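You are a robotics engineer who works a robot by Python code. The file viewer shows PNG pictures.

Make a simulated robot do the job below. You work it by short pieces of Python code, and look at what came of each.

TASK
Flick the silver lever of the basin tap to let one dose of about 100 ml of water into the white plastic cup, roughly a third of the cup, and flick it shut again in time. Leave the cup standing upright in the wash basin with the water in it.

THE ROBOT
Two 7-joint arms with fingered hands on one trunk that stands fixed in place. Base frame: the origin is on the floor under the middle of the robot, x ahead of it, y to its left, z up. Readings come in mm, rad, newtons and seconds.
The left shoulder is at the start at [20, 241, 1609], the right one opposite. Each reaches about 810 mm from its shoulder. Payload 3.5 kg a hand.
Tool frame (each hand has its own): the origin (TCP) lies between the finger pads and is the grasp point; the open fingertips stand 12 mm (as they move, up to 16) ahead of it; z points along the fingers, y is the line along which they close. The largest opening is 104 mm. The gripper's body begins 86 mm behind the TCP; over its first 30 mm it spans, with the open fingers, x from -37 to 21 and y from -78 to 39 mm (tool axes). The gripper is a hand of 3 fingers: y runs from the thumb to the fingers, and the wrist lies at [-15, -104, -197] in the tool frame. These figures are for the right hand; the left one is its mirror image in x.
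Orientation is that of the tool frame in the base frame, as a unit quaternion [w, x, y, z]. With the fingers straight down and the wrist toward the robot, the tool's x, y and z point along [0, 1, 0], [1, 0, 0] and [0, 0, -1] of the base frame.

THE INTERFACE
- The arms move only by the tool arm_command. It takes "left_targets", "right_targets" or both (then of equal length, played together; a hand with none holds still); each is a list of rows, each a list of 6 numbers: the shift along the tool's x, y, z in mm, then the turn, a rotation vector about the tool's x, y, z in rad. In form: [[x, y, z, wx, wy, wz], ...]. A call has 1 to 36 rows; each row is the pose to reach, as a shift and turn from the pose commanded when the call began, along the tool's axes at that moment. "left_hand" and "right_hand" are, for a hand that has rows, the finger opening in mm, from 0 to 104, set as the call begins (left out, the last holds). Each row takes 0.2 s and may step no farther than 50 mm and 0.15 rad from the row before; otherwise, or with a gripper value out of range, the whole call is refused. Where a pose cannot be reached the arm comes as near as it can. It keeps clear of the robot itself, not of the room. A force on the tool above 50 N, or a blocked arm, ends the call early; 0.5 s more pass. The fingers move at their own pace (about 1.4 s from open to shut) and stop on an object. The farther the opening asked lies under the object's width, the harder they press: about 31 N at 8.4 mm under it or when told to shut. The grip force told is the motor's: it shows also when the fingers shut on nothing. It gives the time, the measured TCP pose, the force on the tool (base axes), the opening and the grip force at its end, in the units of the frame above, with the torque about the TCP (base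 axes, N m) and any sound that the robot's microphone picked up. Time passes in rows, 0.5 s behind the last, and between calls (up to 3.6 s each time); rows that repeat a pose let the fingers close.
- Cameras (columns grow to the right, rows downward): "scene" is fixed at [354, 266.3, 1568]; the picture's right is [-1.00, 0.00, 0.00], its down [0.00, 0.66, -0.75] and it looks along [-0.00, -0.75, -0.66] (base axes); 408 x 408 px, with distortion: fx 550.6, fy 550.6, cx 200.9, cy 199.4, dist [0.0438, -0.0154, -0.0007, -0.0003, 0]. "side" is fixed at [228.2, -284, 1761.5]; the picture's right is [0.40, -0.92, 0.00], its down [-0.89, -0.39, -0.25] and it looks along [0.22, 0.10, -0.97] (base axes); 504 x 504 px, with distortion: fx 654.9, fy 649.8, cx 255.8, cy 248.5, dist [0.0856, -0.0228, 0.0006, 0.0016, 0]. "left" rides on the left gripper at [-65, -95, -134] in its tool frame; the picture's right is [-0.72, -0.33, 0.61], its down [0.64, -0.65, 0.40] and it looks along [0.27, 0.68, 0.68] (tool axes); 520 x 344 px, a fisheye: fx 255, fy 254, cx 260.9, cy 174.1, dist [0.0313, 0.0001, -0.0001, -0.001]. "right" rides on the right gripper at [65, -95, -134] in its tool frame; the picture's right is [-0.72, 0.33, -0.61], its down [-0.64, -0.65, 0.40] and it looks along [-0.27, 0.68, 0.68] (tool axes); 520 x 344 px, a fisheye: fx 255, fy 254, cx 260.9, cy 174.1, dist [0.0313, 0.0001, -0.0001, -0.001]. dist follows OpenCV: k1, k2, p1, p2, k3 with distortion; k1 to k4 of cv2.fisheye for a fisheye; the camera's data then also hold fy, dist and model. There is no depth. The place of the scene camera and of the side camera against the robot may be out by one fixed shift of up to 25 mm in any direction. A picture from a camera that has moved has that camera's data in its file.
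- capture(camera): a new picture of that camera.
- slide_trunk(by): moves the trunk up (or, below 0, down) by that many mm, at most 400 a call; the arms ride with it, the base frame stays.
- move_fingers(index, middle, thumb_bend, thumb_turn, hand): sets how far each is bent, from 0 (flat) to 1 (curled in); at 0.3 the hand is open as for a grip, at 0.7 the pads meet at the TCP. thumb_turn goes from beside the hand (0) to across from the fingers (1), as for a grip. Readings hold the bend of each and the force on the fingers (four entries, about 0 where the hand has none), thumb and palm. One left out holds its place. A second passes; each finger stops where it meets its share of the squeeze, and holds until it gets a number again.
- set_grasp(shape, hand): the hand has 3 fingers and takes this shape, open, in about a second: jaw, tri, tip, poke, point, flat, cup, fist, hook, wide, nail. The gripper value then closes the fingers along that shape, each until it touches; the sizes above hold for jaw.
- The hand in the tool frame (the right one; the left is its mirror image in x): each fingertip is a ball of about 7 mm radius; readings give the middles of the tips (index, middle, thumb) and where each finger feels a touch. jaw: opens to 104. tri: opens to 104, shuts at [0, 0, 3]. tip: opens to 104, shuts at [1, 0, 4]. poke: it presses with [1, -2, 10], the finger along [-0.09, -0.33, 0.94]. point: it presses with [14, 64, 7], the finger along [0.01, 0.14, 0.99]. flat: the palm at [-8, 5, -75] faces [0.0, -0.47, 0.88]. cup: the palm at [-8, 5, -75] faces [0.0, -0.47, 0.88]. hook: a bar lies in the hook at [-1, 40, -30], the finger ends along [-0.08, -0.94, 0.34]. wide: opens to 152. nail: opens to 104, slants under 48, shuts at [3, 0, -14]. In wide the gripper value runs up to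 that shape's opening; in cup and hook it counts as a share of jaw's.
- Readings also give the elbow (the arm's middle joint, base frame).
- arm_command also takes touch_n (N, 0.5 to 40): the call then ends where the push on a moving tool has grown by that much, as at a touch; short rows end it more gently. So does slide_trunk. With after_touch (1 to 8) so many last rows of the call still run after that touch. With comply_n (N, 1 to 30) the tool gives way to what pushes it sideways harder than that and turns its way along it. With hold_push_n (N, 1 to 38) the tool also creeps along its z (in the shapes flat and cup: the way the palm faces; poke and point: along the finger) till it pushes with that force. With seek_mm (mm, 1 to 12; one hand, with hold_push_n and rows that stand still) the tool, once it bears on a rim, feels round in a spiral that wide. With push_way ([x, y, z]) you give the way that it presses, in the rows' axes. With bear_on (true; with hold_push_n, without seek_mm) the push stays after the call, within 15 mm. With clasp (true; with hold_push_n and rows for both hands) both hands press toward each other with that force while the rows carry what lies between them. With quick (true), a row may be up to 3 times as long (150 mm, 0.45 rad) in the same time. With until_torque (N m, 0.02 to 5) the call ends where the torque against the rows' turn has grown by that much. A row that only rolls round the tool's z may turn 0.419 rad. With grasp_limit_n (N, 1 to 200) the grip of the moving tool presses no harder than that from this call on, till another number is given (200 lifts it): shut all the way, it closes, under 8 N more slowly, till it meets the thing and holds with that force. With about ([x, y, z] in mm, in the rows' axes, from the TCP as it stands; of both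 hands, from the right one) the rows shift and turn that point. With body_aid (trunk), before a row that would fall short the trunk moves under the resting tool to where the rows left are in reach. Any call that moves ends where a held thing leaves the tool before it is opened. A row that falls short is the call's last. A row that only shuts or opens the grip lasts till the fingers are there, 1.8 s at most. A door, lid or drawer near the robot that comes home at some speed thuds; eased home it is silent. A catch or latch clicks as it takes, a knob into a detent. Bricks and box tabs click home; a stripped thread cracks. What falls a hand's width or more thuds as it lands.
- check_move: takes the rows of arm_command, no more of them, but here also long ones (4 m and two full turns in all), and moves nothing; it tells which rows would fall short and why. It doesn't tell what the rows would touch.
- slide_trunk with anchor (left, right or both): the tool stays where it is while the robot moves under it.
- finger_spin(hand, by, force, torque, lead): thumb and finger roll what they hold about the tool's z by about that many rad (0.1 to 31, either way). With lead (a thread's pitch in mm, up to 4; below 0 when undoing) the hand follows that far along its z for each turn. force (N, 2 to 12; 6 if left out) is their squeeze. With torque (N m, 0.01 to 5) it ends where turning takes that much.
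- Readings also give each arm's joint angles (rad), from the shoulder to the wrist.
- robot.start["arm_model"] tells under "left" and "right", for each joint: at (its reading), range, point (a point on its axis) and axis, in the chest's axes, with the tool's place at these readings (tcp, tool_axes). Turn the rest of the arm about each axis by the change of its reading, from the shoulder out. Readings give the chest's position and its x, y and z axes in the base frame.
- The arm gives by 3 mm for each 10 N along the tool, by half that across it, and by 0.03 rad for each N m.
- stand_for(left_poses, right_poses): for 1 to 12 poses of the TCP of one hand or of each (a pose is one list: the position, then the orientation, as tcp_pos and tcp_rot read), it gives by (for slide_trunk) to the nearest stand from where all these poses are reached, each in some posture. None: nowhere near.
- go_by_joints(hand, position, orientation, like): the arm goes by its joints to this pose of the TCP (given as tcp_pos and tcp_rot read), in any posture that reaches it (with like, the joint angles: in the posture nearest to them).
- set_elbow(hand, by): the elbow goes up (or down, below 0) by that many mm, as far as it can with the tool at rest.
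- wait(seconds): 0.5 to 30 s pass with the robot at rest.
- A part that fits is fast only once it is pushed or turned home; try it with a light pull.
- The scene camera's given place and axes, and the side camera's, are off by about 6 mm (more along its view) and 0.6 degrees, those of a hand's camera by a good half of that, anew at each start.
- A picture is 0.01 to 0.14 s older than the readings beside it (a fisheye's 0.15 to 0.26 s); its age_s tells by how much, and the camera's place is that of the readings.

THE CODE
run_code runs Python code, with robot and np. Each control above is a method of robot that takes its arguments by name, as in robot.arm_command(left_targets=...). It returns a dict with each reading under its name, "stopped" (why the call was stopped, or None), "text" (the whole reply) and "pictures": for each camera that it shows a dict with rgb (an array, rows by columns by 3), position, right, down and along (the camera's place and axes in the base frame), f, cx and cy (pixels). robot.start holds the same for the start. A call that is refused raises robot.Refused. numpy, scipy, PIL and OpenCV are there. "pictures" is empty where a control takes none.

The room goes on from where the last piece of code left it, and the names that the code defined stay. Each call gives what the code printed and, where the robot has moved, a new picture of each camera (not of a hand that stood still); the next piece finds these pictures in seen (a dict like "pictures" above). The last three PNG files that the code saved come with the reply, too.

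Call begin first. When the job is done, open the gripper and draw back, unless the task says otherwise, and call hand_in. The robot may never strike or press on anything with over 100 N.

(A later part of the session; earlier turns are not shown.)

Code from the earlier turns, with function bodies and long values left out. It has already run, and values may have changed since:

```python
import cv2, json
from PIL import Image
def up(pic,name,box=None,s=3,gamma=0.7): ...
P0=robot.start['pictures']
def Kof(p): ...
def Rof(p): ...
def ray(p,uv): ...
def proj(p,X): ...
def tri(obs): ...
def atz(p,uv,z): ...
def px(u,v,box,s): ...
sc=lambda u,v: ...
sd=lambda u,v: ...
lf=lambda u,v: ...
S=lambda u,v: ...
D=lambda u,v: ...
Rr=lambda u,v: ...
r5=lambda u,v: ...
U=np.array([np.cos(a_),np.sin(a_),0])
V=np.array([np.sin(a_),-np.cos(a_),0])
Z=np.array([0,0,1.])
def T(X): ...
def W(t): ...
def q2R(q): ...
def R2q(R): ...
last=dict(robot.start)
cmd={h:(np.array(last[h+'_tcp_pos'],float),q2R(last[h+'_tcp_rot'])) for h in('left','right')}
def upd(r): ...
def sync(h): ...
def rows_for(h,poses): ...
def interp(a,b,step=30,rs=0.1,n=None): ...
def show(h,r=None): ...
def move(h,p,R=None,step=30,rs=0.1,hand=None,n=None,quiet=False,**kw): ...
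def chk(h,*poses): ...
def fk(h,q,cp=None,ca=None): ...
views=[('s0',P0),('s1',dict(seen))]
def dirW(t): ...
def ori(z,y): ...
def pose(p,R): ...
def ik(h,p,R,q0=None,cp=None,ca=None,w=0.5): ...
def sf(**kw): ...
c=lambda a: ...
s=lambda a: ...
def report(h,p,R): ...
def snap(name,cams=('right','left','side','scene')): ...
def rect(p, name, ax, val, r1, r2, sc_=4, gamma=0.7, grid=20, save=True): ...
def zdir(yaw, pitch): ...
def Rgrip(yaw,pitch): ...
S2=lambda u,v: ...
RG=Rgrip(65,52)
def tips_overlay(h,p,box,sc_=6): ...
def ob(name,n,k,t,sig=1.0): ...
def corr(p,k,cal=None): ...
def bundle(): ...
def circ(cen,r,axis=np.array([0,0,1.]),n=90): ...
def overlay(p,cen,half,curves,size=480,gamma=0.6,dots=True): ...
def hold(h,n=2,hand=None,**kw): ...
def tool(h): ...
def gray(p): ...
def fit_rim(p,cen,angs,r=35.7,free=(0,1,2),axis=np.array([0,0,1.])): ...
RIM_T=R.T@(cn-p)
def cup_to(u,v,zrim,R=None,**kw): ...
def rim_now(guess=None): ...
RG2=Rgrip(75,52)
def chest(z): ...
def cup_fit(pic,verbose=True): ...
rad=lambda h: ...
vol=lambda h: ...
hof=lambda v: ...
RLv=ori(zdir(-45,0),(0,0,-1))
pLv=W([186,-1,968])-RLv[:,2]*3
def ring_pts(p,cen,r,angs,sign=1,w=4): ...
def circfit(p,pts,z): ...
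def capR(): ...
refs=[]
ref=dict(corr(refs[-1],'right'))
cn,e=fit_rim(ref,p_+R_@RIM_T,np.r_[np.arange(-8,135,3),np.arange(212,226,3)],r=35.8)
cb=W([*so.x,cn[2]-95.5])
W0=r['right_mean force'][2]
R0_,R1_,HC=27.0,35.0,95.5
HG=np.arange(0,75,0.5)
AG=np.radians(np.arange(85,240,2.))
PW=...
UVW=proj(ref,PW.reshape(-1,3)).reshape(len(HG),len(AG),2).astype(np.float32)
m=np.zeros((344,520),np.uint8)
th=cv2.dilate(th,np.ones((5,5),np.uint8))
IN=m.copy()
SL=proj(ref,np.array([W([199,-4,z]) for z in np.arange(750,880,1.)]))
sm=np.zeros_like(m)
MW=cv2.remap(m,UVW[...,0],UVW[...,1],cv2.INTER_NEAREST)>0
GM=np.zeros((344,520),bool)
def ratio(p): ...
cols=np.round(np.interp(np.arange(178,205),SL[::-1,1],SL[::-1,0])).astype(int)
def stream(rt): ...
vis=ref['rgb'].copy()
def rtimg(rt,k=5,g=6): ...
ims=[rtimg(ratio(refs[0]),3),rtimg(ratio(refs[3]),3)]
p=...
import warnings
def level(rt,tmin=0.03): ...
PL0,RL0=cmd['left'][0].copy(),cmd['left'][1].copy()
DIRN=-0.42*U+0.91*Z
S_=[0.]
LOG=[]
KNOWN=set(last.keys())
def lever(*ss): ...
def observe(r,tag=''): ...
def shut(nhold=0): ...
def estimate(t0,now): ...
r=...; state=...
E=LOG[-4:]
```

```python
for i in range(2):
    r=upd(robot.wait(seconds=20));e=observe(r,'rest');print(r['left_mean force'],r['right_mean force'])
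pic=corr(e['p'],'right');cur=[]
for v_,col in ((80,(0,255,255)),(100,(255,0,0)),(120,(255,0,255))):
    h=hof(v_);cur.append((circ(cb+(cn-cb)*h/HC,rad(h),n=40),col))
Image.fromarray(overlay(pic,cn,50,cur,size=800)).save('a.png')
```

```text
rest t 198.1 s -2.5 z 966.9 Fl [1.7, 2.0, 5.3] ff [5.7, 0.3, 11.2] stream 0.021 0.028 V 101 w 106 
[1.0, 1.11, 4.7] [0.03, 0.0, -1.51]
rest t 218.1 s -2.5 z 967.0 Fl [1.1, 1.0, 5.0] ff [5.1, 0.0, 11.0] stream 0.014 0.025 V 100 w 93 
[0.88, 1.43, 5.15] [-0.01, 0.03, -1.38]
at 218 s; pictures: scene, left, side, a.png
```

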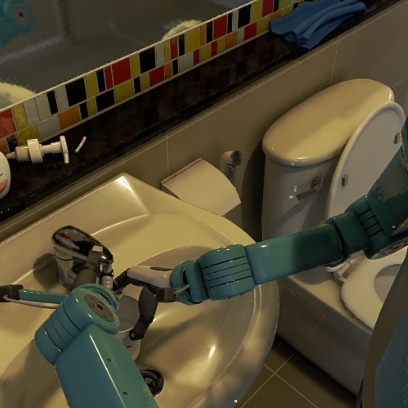

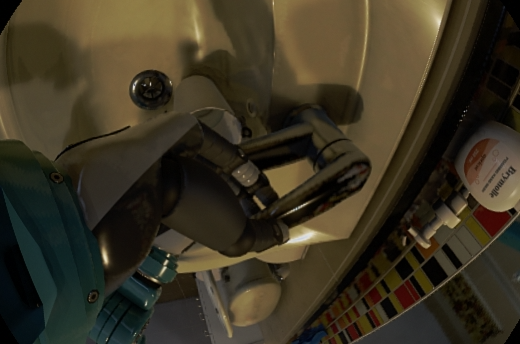

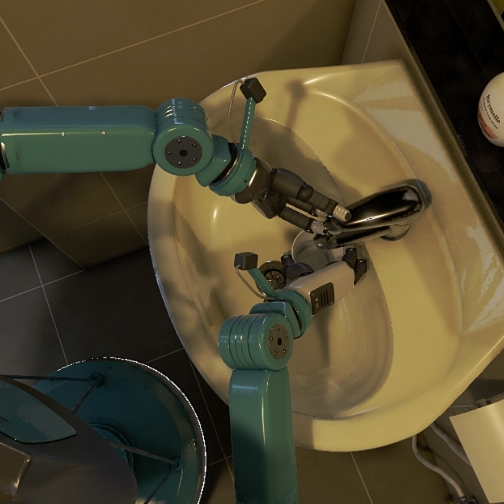

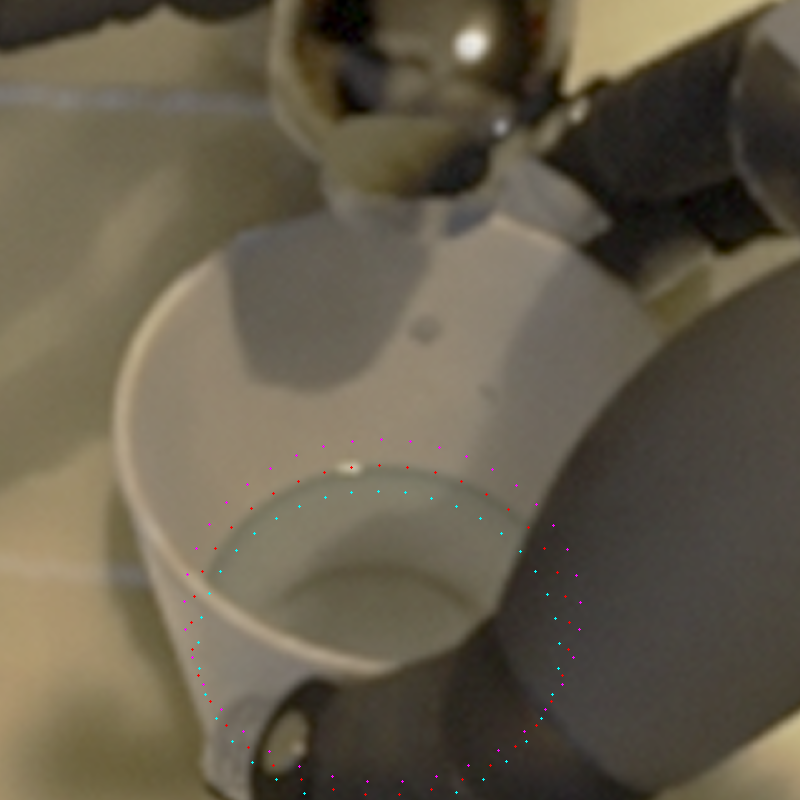

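```python
r=hold('left',5,42);show('left')
r=move('left',pLv-RLv[:,2]*75,RLv,step=8,touch_n=3)
r=upd(robot.wait(seconds=10));e=observe(r,'free')
d=snap('s14',('left','side'))
VW=dict(views)
Image.fromarray(np.hstack([rect(corr(VW[n]['left'],'left'),'','v',-2,(60,240),(880,1010),4,grid=10,save=False) for n in ('s12','s14')])).save('a.png')
```

```text
left t 221.2 tcp(uvz) [189.93   0.76 967.2 ] F [-0.3, 0.3, -0.5] gap 43.3 ff [0.0, 0.0, 0.0, 0.1, 0.1, 0.1] elb [ 607.89  186.19 1117.2 ] q [1.27, -0.21, -1.46, 0.87, 1.76, -0.69, 2.33] stop None
left t 224.7 tcp(uvz) [241.96  52.96 966.8 ] F [0.2, 0.0, -0.2] gap 43.3 ff [0.1, 0.0, 0.0, 0.0, 0.0, 0.0] elb [ 658.69  252.37 1105.2 ] q [1.26, 0.07, -1.47, 1.21, 1.7, -0.68, 2.42] stop None
free t 234.7 s -2.5 z 967.0 Fl [0.2, 0.1, -0.9] ff [0.0, 0.1, 0.1] stream 0.028 0.071 V 100 w 104
at 235 s; pictures: scene, left, side, a.png
```

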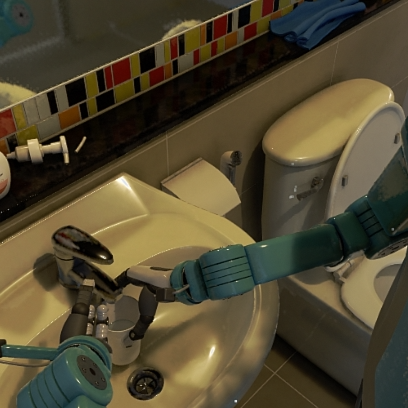

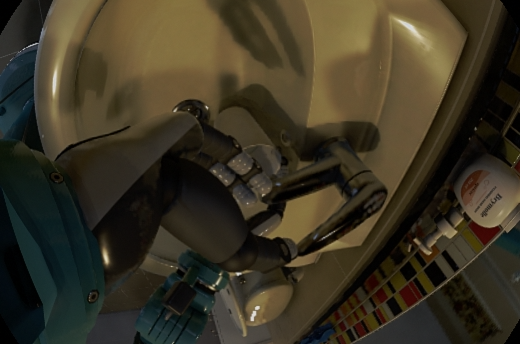

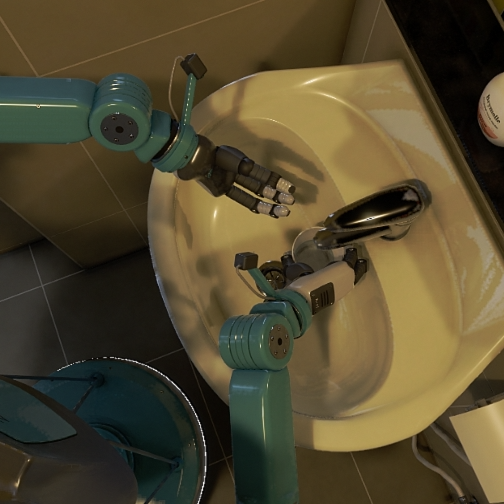

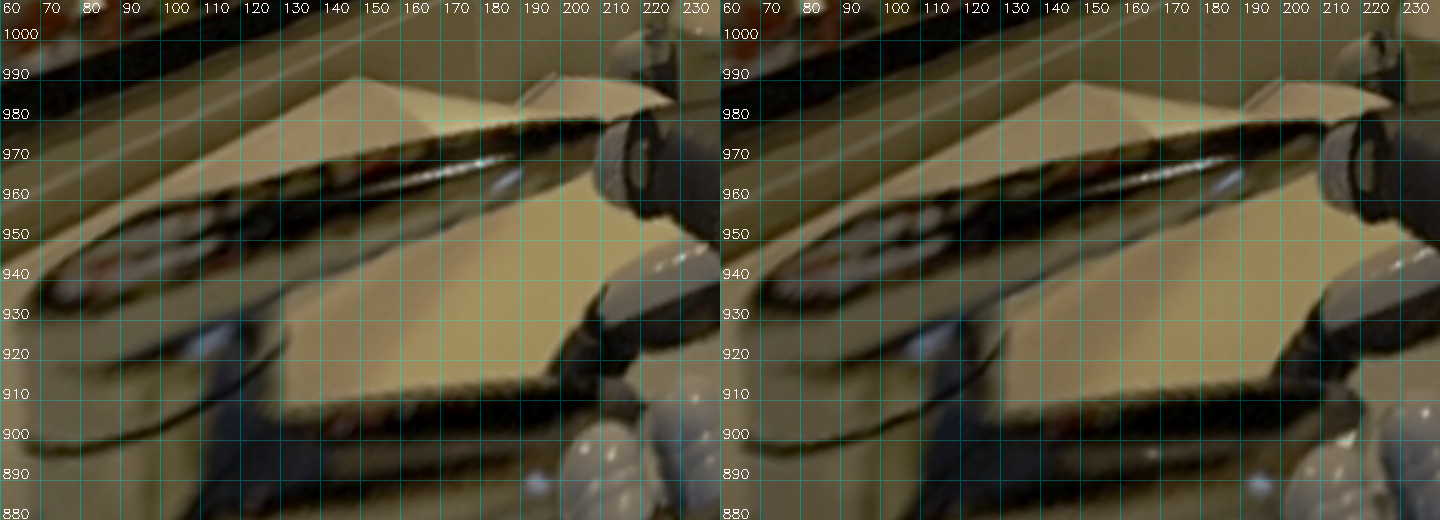

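```python
r=cup_to(240,-10,853,R=RG2,step=5)
r=cup_to(262,-40,860,R=RG,step=5,rs=0.025)
for i in range(2):
    r=upd(robot.slide_trunk(by=50,anchor='right'));show('left');show('right');print(r['chest position'])
    if r['stopped']:break
sync('left')
upd(robot.wait(seconds=1));d=snap('s15',('right',))
pic=corr(d['right'],'right');p_,R_=tool('right')
cn2,e=fit_rim(pic,p_+R_@RIM_T,np.r_[np.arange(-8,200,3)],r=35.8);print('rim',T(cn2),e,R_.T@(cn2-p_))
Image.fromarray(overlay(pic,cn2,60,[(circ(cn2,35.8,n=40),(255,0,0))],size=700)).save('a.png')
```

```text
right t 236.4 tcp(uvz) [239.42  -8.86 829.1 ] F [0.4, -0.1, -0.9] gap 61.7 ff [3.5, 2.0, 0.0, 0.0, 5.4, 0.0] elb [ 457.71 -373.14  949.2 ] q [-0.07, 0.43, -0.36, 2.1, 2.78, 1.19, -1.28] stop None
right t 238.5 tcp(uvz) [262.76 -39.89 835.  ] F [0.4, 0.1, -0.8] gap 62.2 ff [3.4, 2.2, 0.0, 0.0, 5.4, 0.1] elb [ 499.57 -382.67  944.8 ] q [-0.17, 0.35, -0.36, 2.2, 2.6, 1.33, -1.19] stop None
left t 240.0 tcp(uvz) [ 242.33   51.19 1018.6 ] F [0.5, 0.1, 0.0] gap 43.3 ff [0.1, 0.0, 0.0, 0.0, 0.1, 0.0] elb [ 671.99  191.09 1100.6 ] q [0.94, -0.08, -0.93, 1.13, 1.25, -1.04, 2.32] stop None
right t 240.0 tcp(uvz) [261.85 -40.1  835.9 ] F [-0.5, 0.0, -1.6] gap 62.8 ff [3.2, 2.2, 0.1, 0.0, 5.3, 0.1] elb [ 509.59 -379.63  994.3 ] q [-0.18, 0.32, -0.38, 2.0, 2.55, 1.18, -1.09] stop None
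[27.7, 0.7, 1279.8]
left t 241.4 tcp(uvz) [ 240.49   51.46 1067.  ] F [-1.1, -0.4, -0.3] gap 43.3 ff [0.0, 0.0, 0.1, 0.0, 0.0, 0.0] elb [ 660.8   132.18 1132.9 ] q [0.78, -0.26, -0.54, 1.07, 0.93, -1.26, 2.16] stop None
right t 241.4 tcp(uvz) [261.91 -39.75 835.5 ] F [1.1, 0.1, -2.4] gap 62.8 ff [3.3, 2.2, 0.0, 0.0, 5.3, 0.1] elb [ 514.03 -368.15 1036.5 ] q [-0.16, 0.29, -0.4, 1.78, 2.48, 1.05, -0.98] stop None
[18.1, 0.5, 1330.1]
rim [261.98 -43.45 857.89] 0.5693587418738749 [ 11.14   1.31 -19.32]
at 242 s; pictures: scene, right, left, side, a.png
```

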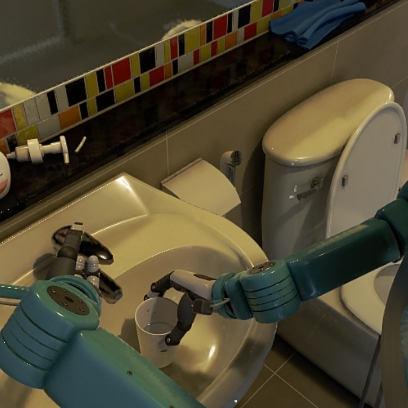

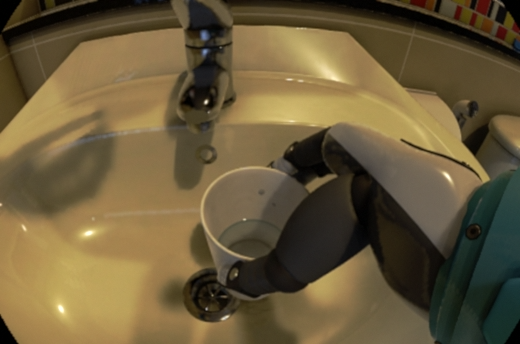

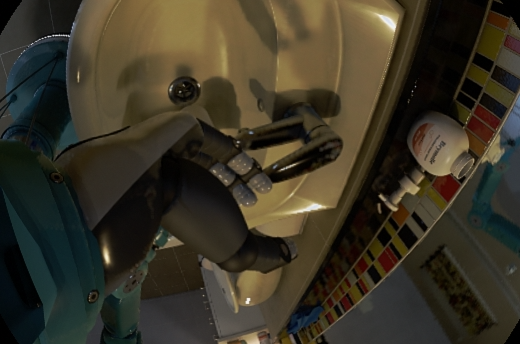

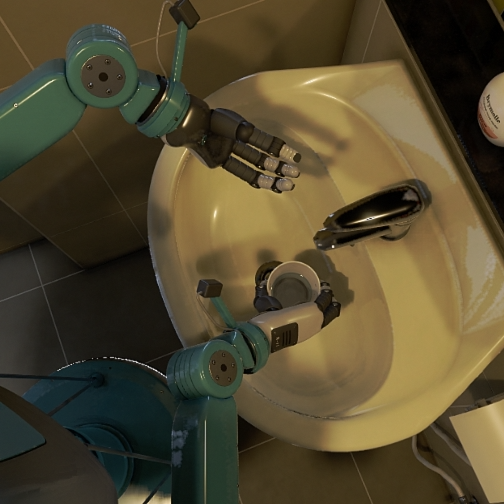

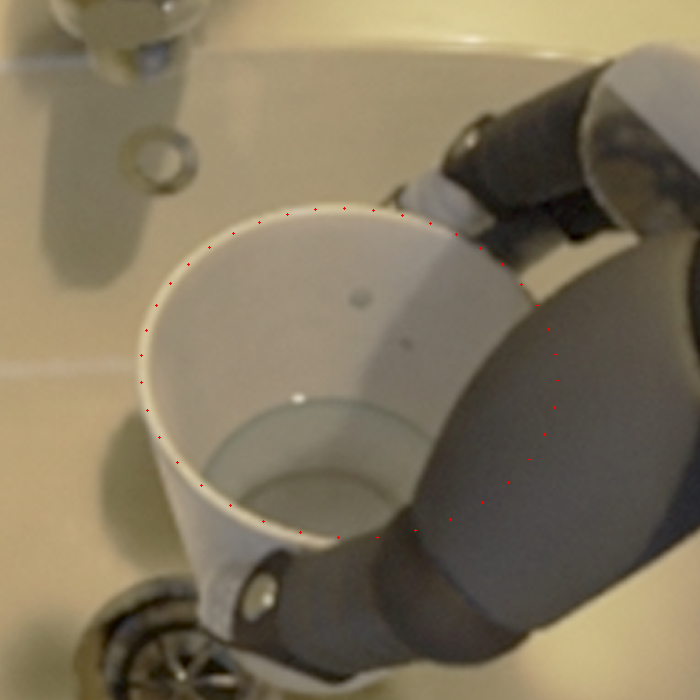

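```python
RIM_T=R_.T@(cn2-p_)
r=cup_to(264,-53,835,R=RG,step=5)
for z in (830,827,825,823.5,822,820.5):
    r=cup_to(264,-53,z,R=RG,step=1.5,touch_n=3,quiet=True)
    r2=upd(robot.wait(seconds=1));print(z,r['stopped'],T(r2['right_tcp_pos']),r2['right_mean force'],r2['right_finger forces'])
    if r['stopped'] or r2['right_mean force'][2]>0.0:break
d=snap('s16',('right','scene'))
pic=corr(d['right'],'right');p_,R_=tool('right')
cn2,e=fit_rim(pic,p_+R_@RIM_T,np.r_[np.arange(-8,200,3)],r=35.8);print('rim',T(cn2),e,R_.T@(cn2-p_))
up(d['scene'],'a.png',(100,270,240,408),6)
```

```text
right t 244.1 tcp(uvz) [263.68 -49.35 813.  ] F [0.1, 0.0, -2.5] gap 62.8 ff [3.3, 2.2, 0.1, 0.0, 5.3, 0.0] elb [ 516.05 -373.37 1035.4 ] q [-0.18, 0.29, -0.4, 1.71, 2.44, 0.98, -0.92] stop None
830 None [264.52 -48.5  806.3 ] [0.24, 0.14, -1.24] [3.2, 2.3, 0.0, 0.0, 5.2, 0.0]
827 None [262.61 -48.3  803.9 ] [-0.14, 0.37, -1.53] [3.2, 2.2, 0.0, 0.0, 5.3, 0.0]
825 None [263.39 -48.51 802.4 ] [0.44, -0.08, -0.83] [3.3, 2.2, 0.0, 0.1, 5.4, 0.0]
823.5 None [263.75 -49.71 800.4 ] [0.78, 0.29, 1.53] [3.5, 2.0, 0.1, 0.0, 5.5, 0.0]
rim [263.74 -49.78 823.29] 0.4132553543354123 [ 14.02   0.07 -18.09]
at 251 s; pictures: scene, right, side, a.png
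```

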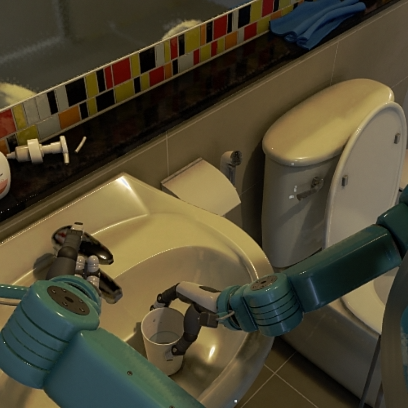

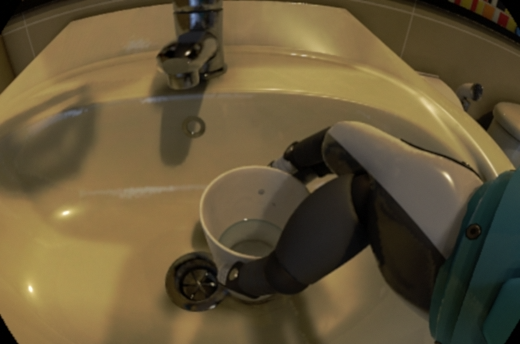

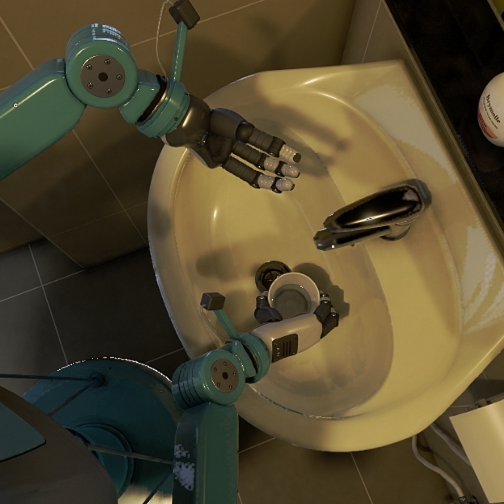

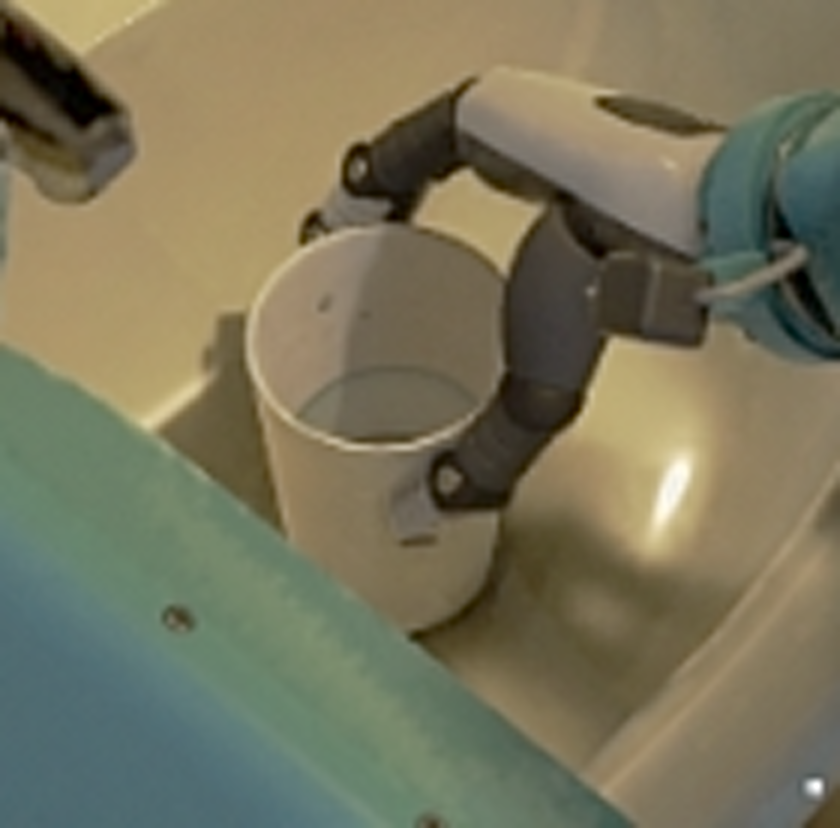

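```python
r=hold('right',3,72);show('right')
r=hold('right',5,104);show('right')
p,R=cmd['right']
r=move('right',p-R[:,2]*70,R,step=10,touch_n=4)
upd(robot.wait(seconds=1));d=snap('s17',('right',))
pic=corr(d['right'],'right');cn3,e=fit_rim(pic,W([264,-50,824]),np.arange(-30,215,5),r=35.8);print('rim',T(cn3),e)
```

```text
right t 253.0 tcp(uvz) [263.75 -49.85 799.9 ] F [0.0, 0.5, -0.4] gap 71.5 ff [0.0, 0.0, 0.1, 0.0, 0.0, 0.0] elb [ 516.57 -366.86 1039.4 ] q [-0.17, 0.28, -0.4, 1.66, 2.42, 0.95, -0.88] stop None
right t 259.0 tcp(uvz) [263.75 -49.85 799.9 ] F [-0.3, 0.0, 0.2] gap 97.0 ff [0.1, 0.1, 0.0, 0.0, 0.1, 0.0] elb [ 516.57 -366.86 1039.4 ] q [-0.17, 0.28, -0.4, 1.66, 2.42, 0.95, -0.88] stop None
right t 262.3 tcp(uvz) [283.11 -88.46 854.6 ] F [0.0, 0.4, 0.0] gap 97.0 ff [0.0, 0.0, 0.0, 0.1, 0.1, 0.0] elb [ 525.81 -424.56 1055.1 ] q [-0.34, 0.38, -0.36, 1.98, 2.5, 1.07, -0.97] stop None
rim [265.62 -50.42 825.76] 0.15031287791926307
at 264 s; pictures: scene, right, side
```

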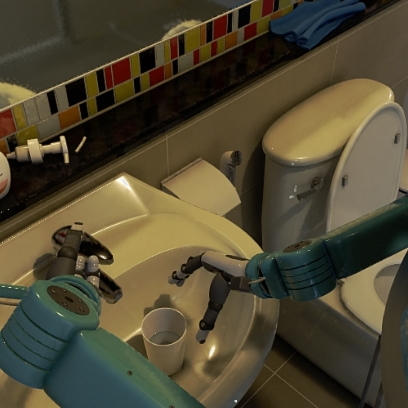

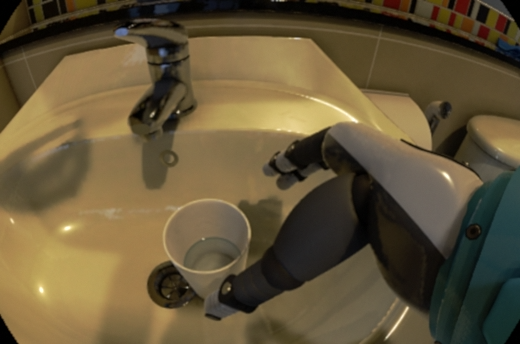

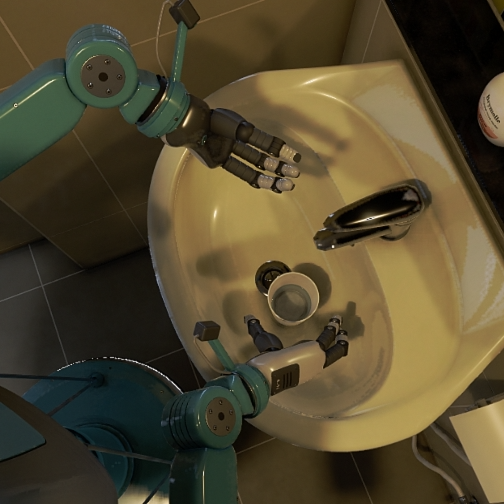

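```python
r=move('right',W([280,-105,910]),step=15)
r=upd(robot.slide_trunk(by=180));sync('left');sync('right');show('left');show('right')
hold('left',3,104,grasp_limit_n=200);hold('right',3,104,grasp_limit_n=200)
r=upd(robot.wait(seconds=10));print([k for k in r if k not in KNOWN and k!='pictures'])
d=snap('end')
a=lambda p,b,k:cv2.resize((255*(p['rgb'][b[1]:b[3],b[0]:b[2]]/255.)**0.7).astype(np.uint8),None,fx=k,fy=k,interpolation=cv2.INTER_CUBIC)
Image.fromarray(np.hstack([a(P0['side'],(240,160,450,340),3.5),a(d['side'],(240,160,450,340),3.5)])).save('a.png')
Image.fromarray(np.hstack([a(P0['scene'],(0,110,240,408),3),a(d['scene'],(0,110,240,408),3)])).save('b.png')
```

```text
right t 266.9 tcp(uvz) [ 279.76 -104.68  909.  ] F [0.5, 0.1, 0.3] gap 97.0 ff [0.0, 0.0, 0.0, 0.1, 0.0, 0.0] elb [ 517.9  -445.41 1068.3 ] q [-0.39, 0.46, -0.3, 2.2, 2.6, 1.19, -1.06] stop None
left t 269.8 tcp(uvz) [ 240.83   53.37 1246.6 ] F [-0.5, 0.3, 0.4] gap 43.3 ff [0.0, 0.0, 0.1, 0.0, 0.0, 0.0] elb [ 670.11  187.19 1364.2 ] q [1.02, -0.07, -1.12, 0.95, 1.53, -0.92, 2.22] stop None
right t 269.8 tcp(uvz) [ 280.04 -103.97 1088.6 ] F [0.6, 0.6, 0.1] gap 97.0 ff [0.1, 0.1, 0.0, 0.1, 0.1, 0.0] elb [ 499.7 -451.9 1252.7] q [-0.35, 0.52, -0.38, 2.16, 2.63, 1.24, -1.0] stop None
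[]
at 287 s; pictures: scene, right, left, side, a.png, b.png
```

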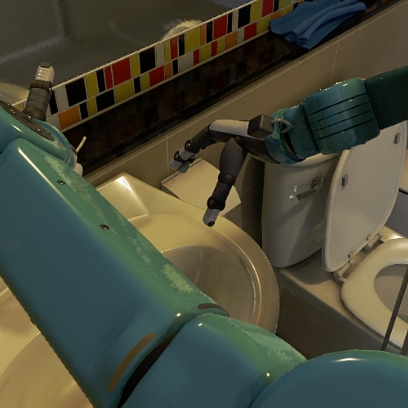

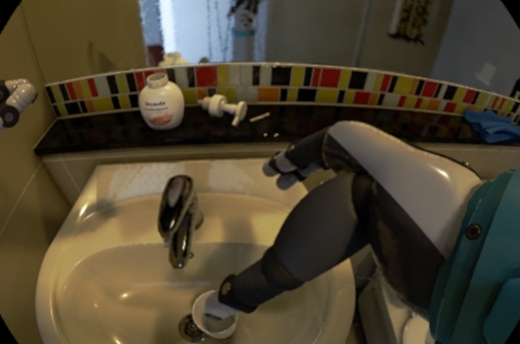

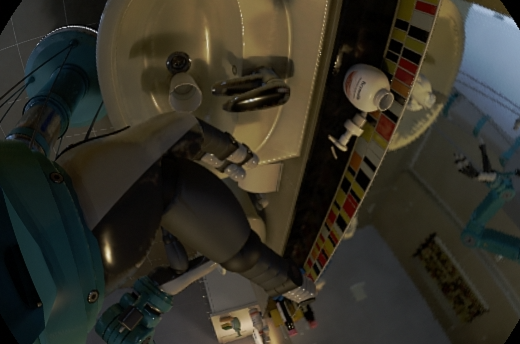

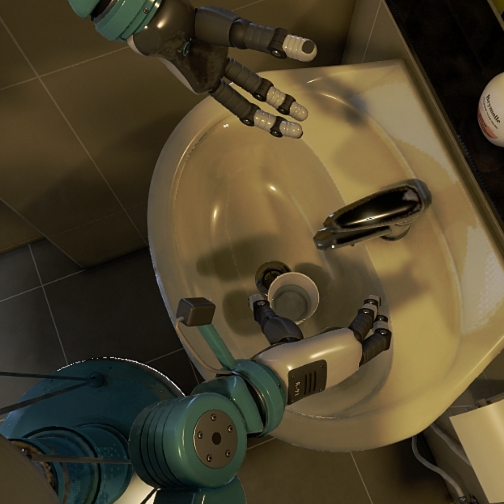

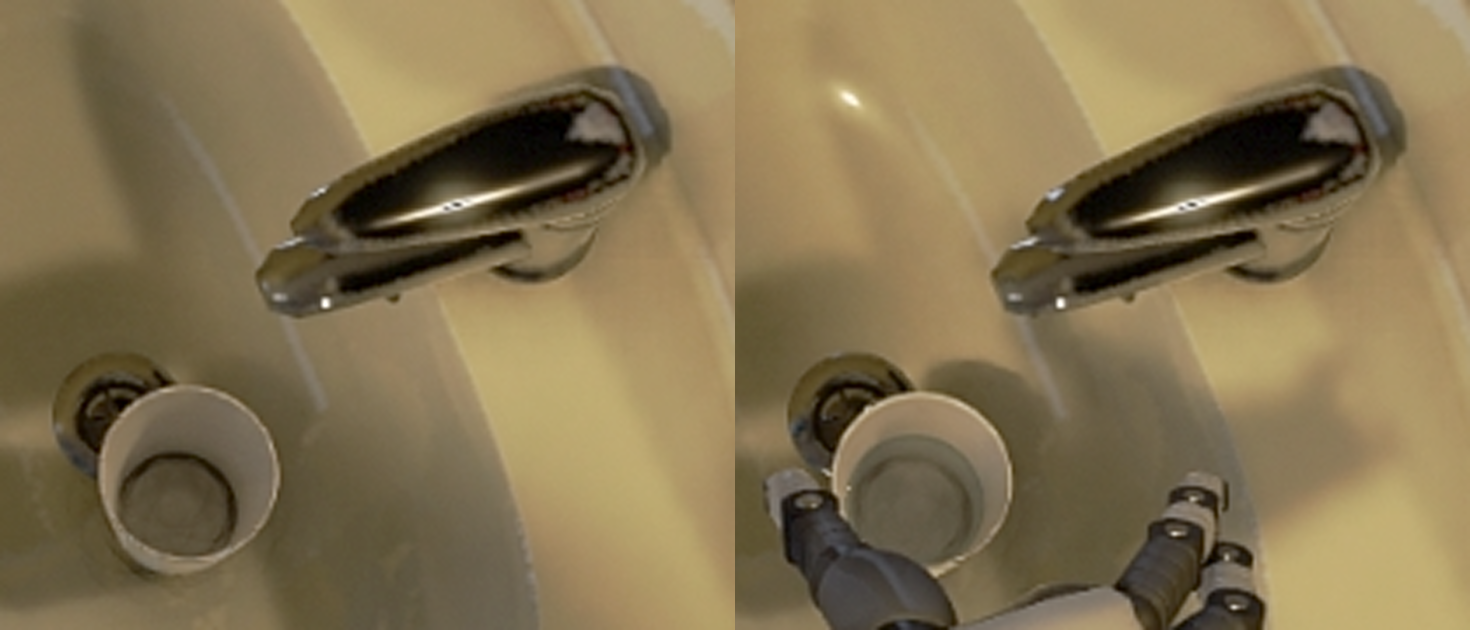

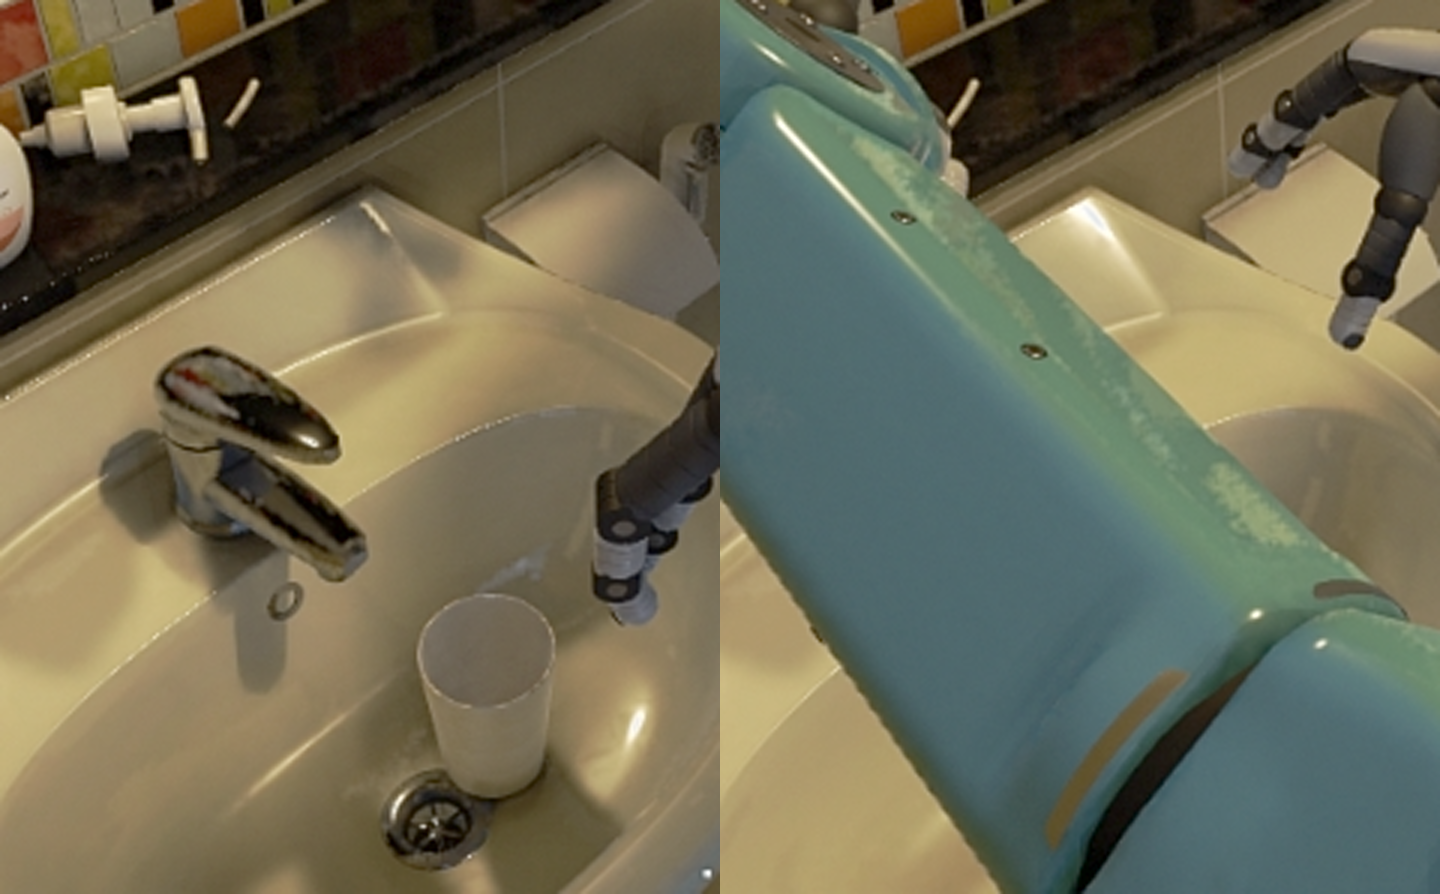

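Request:
hand_in()

```text
Handed in.
```

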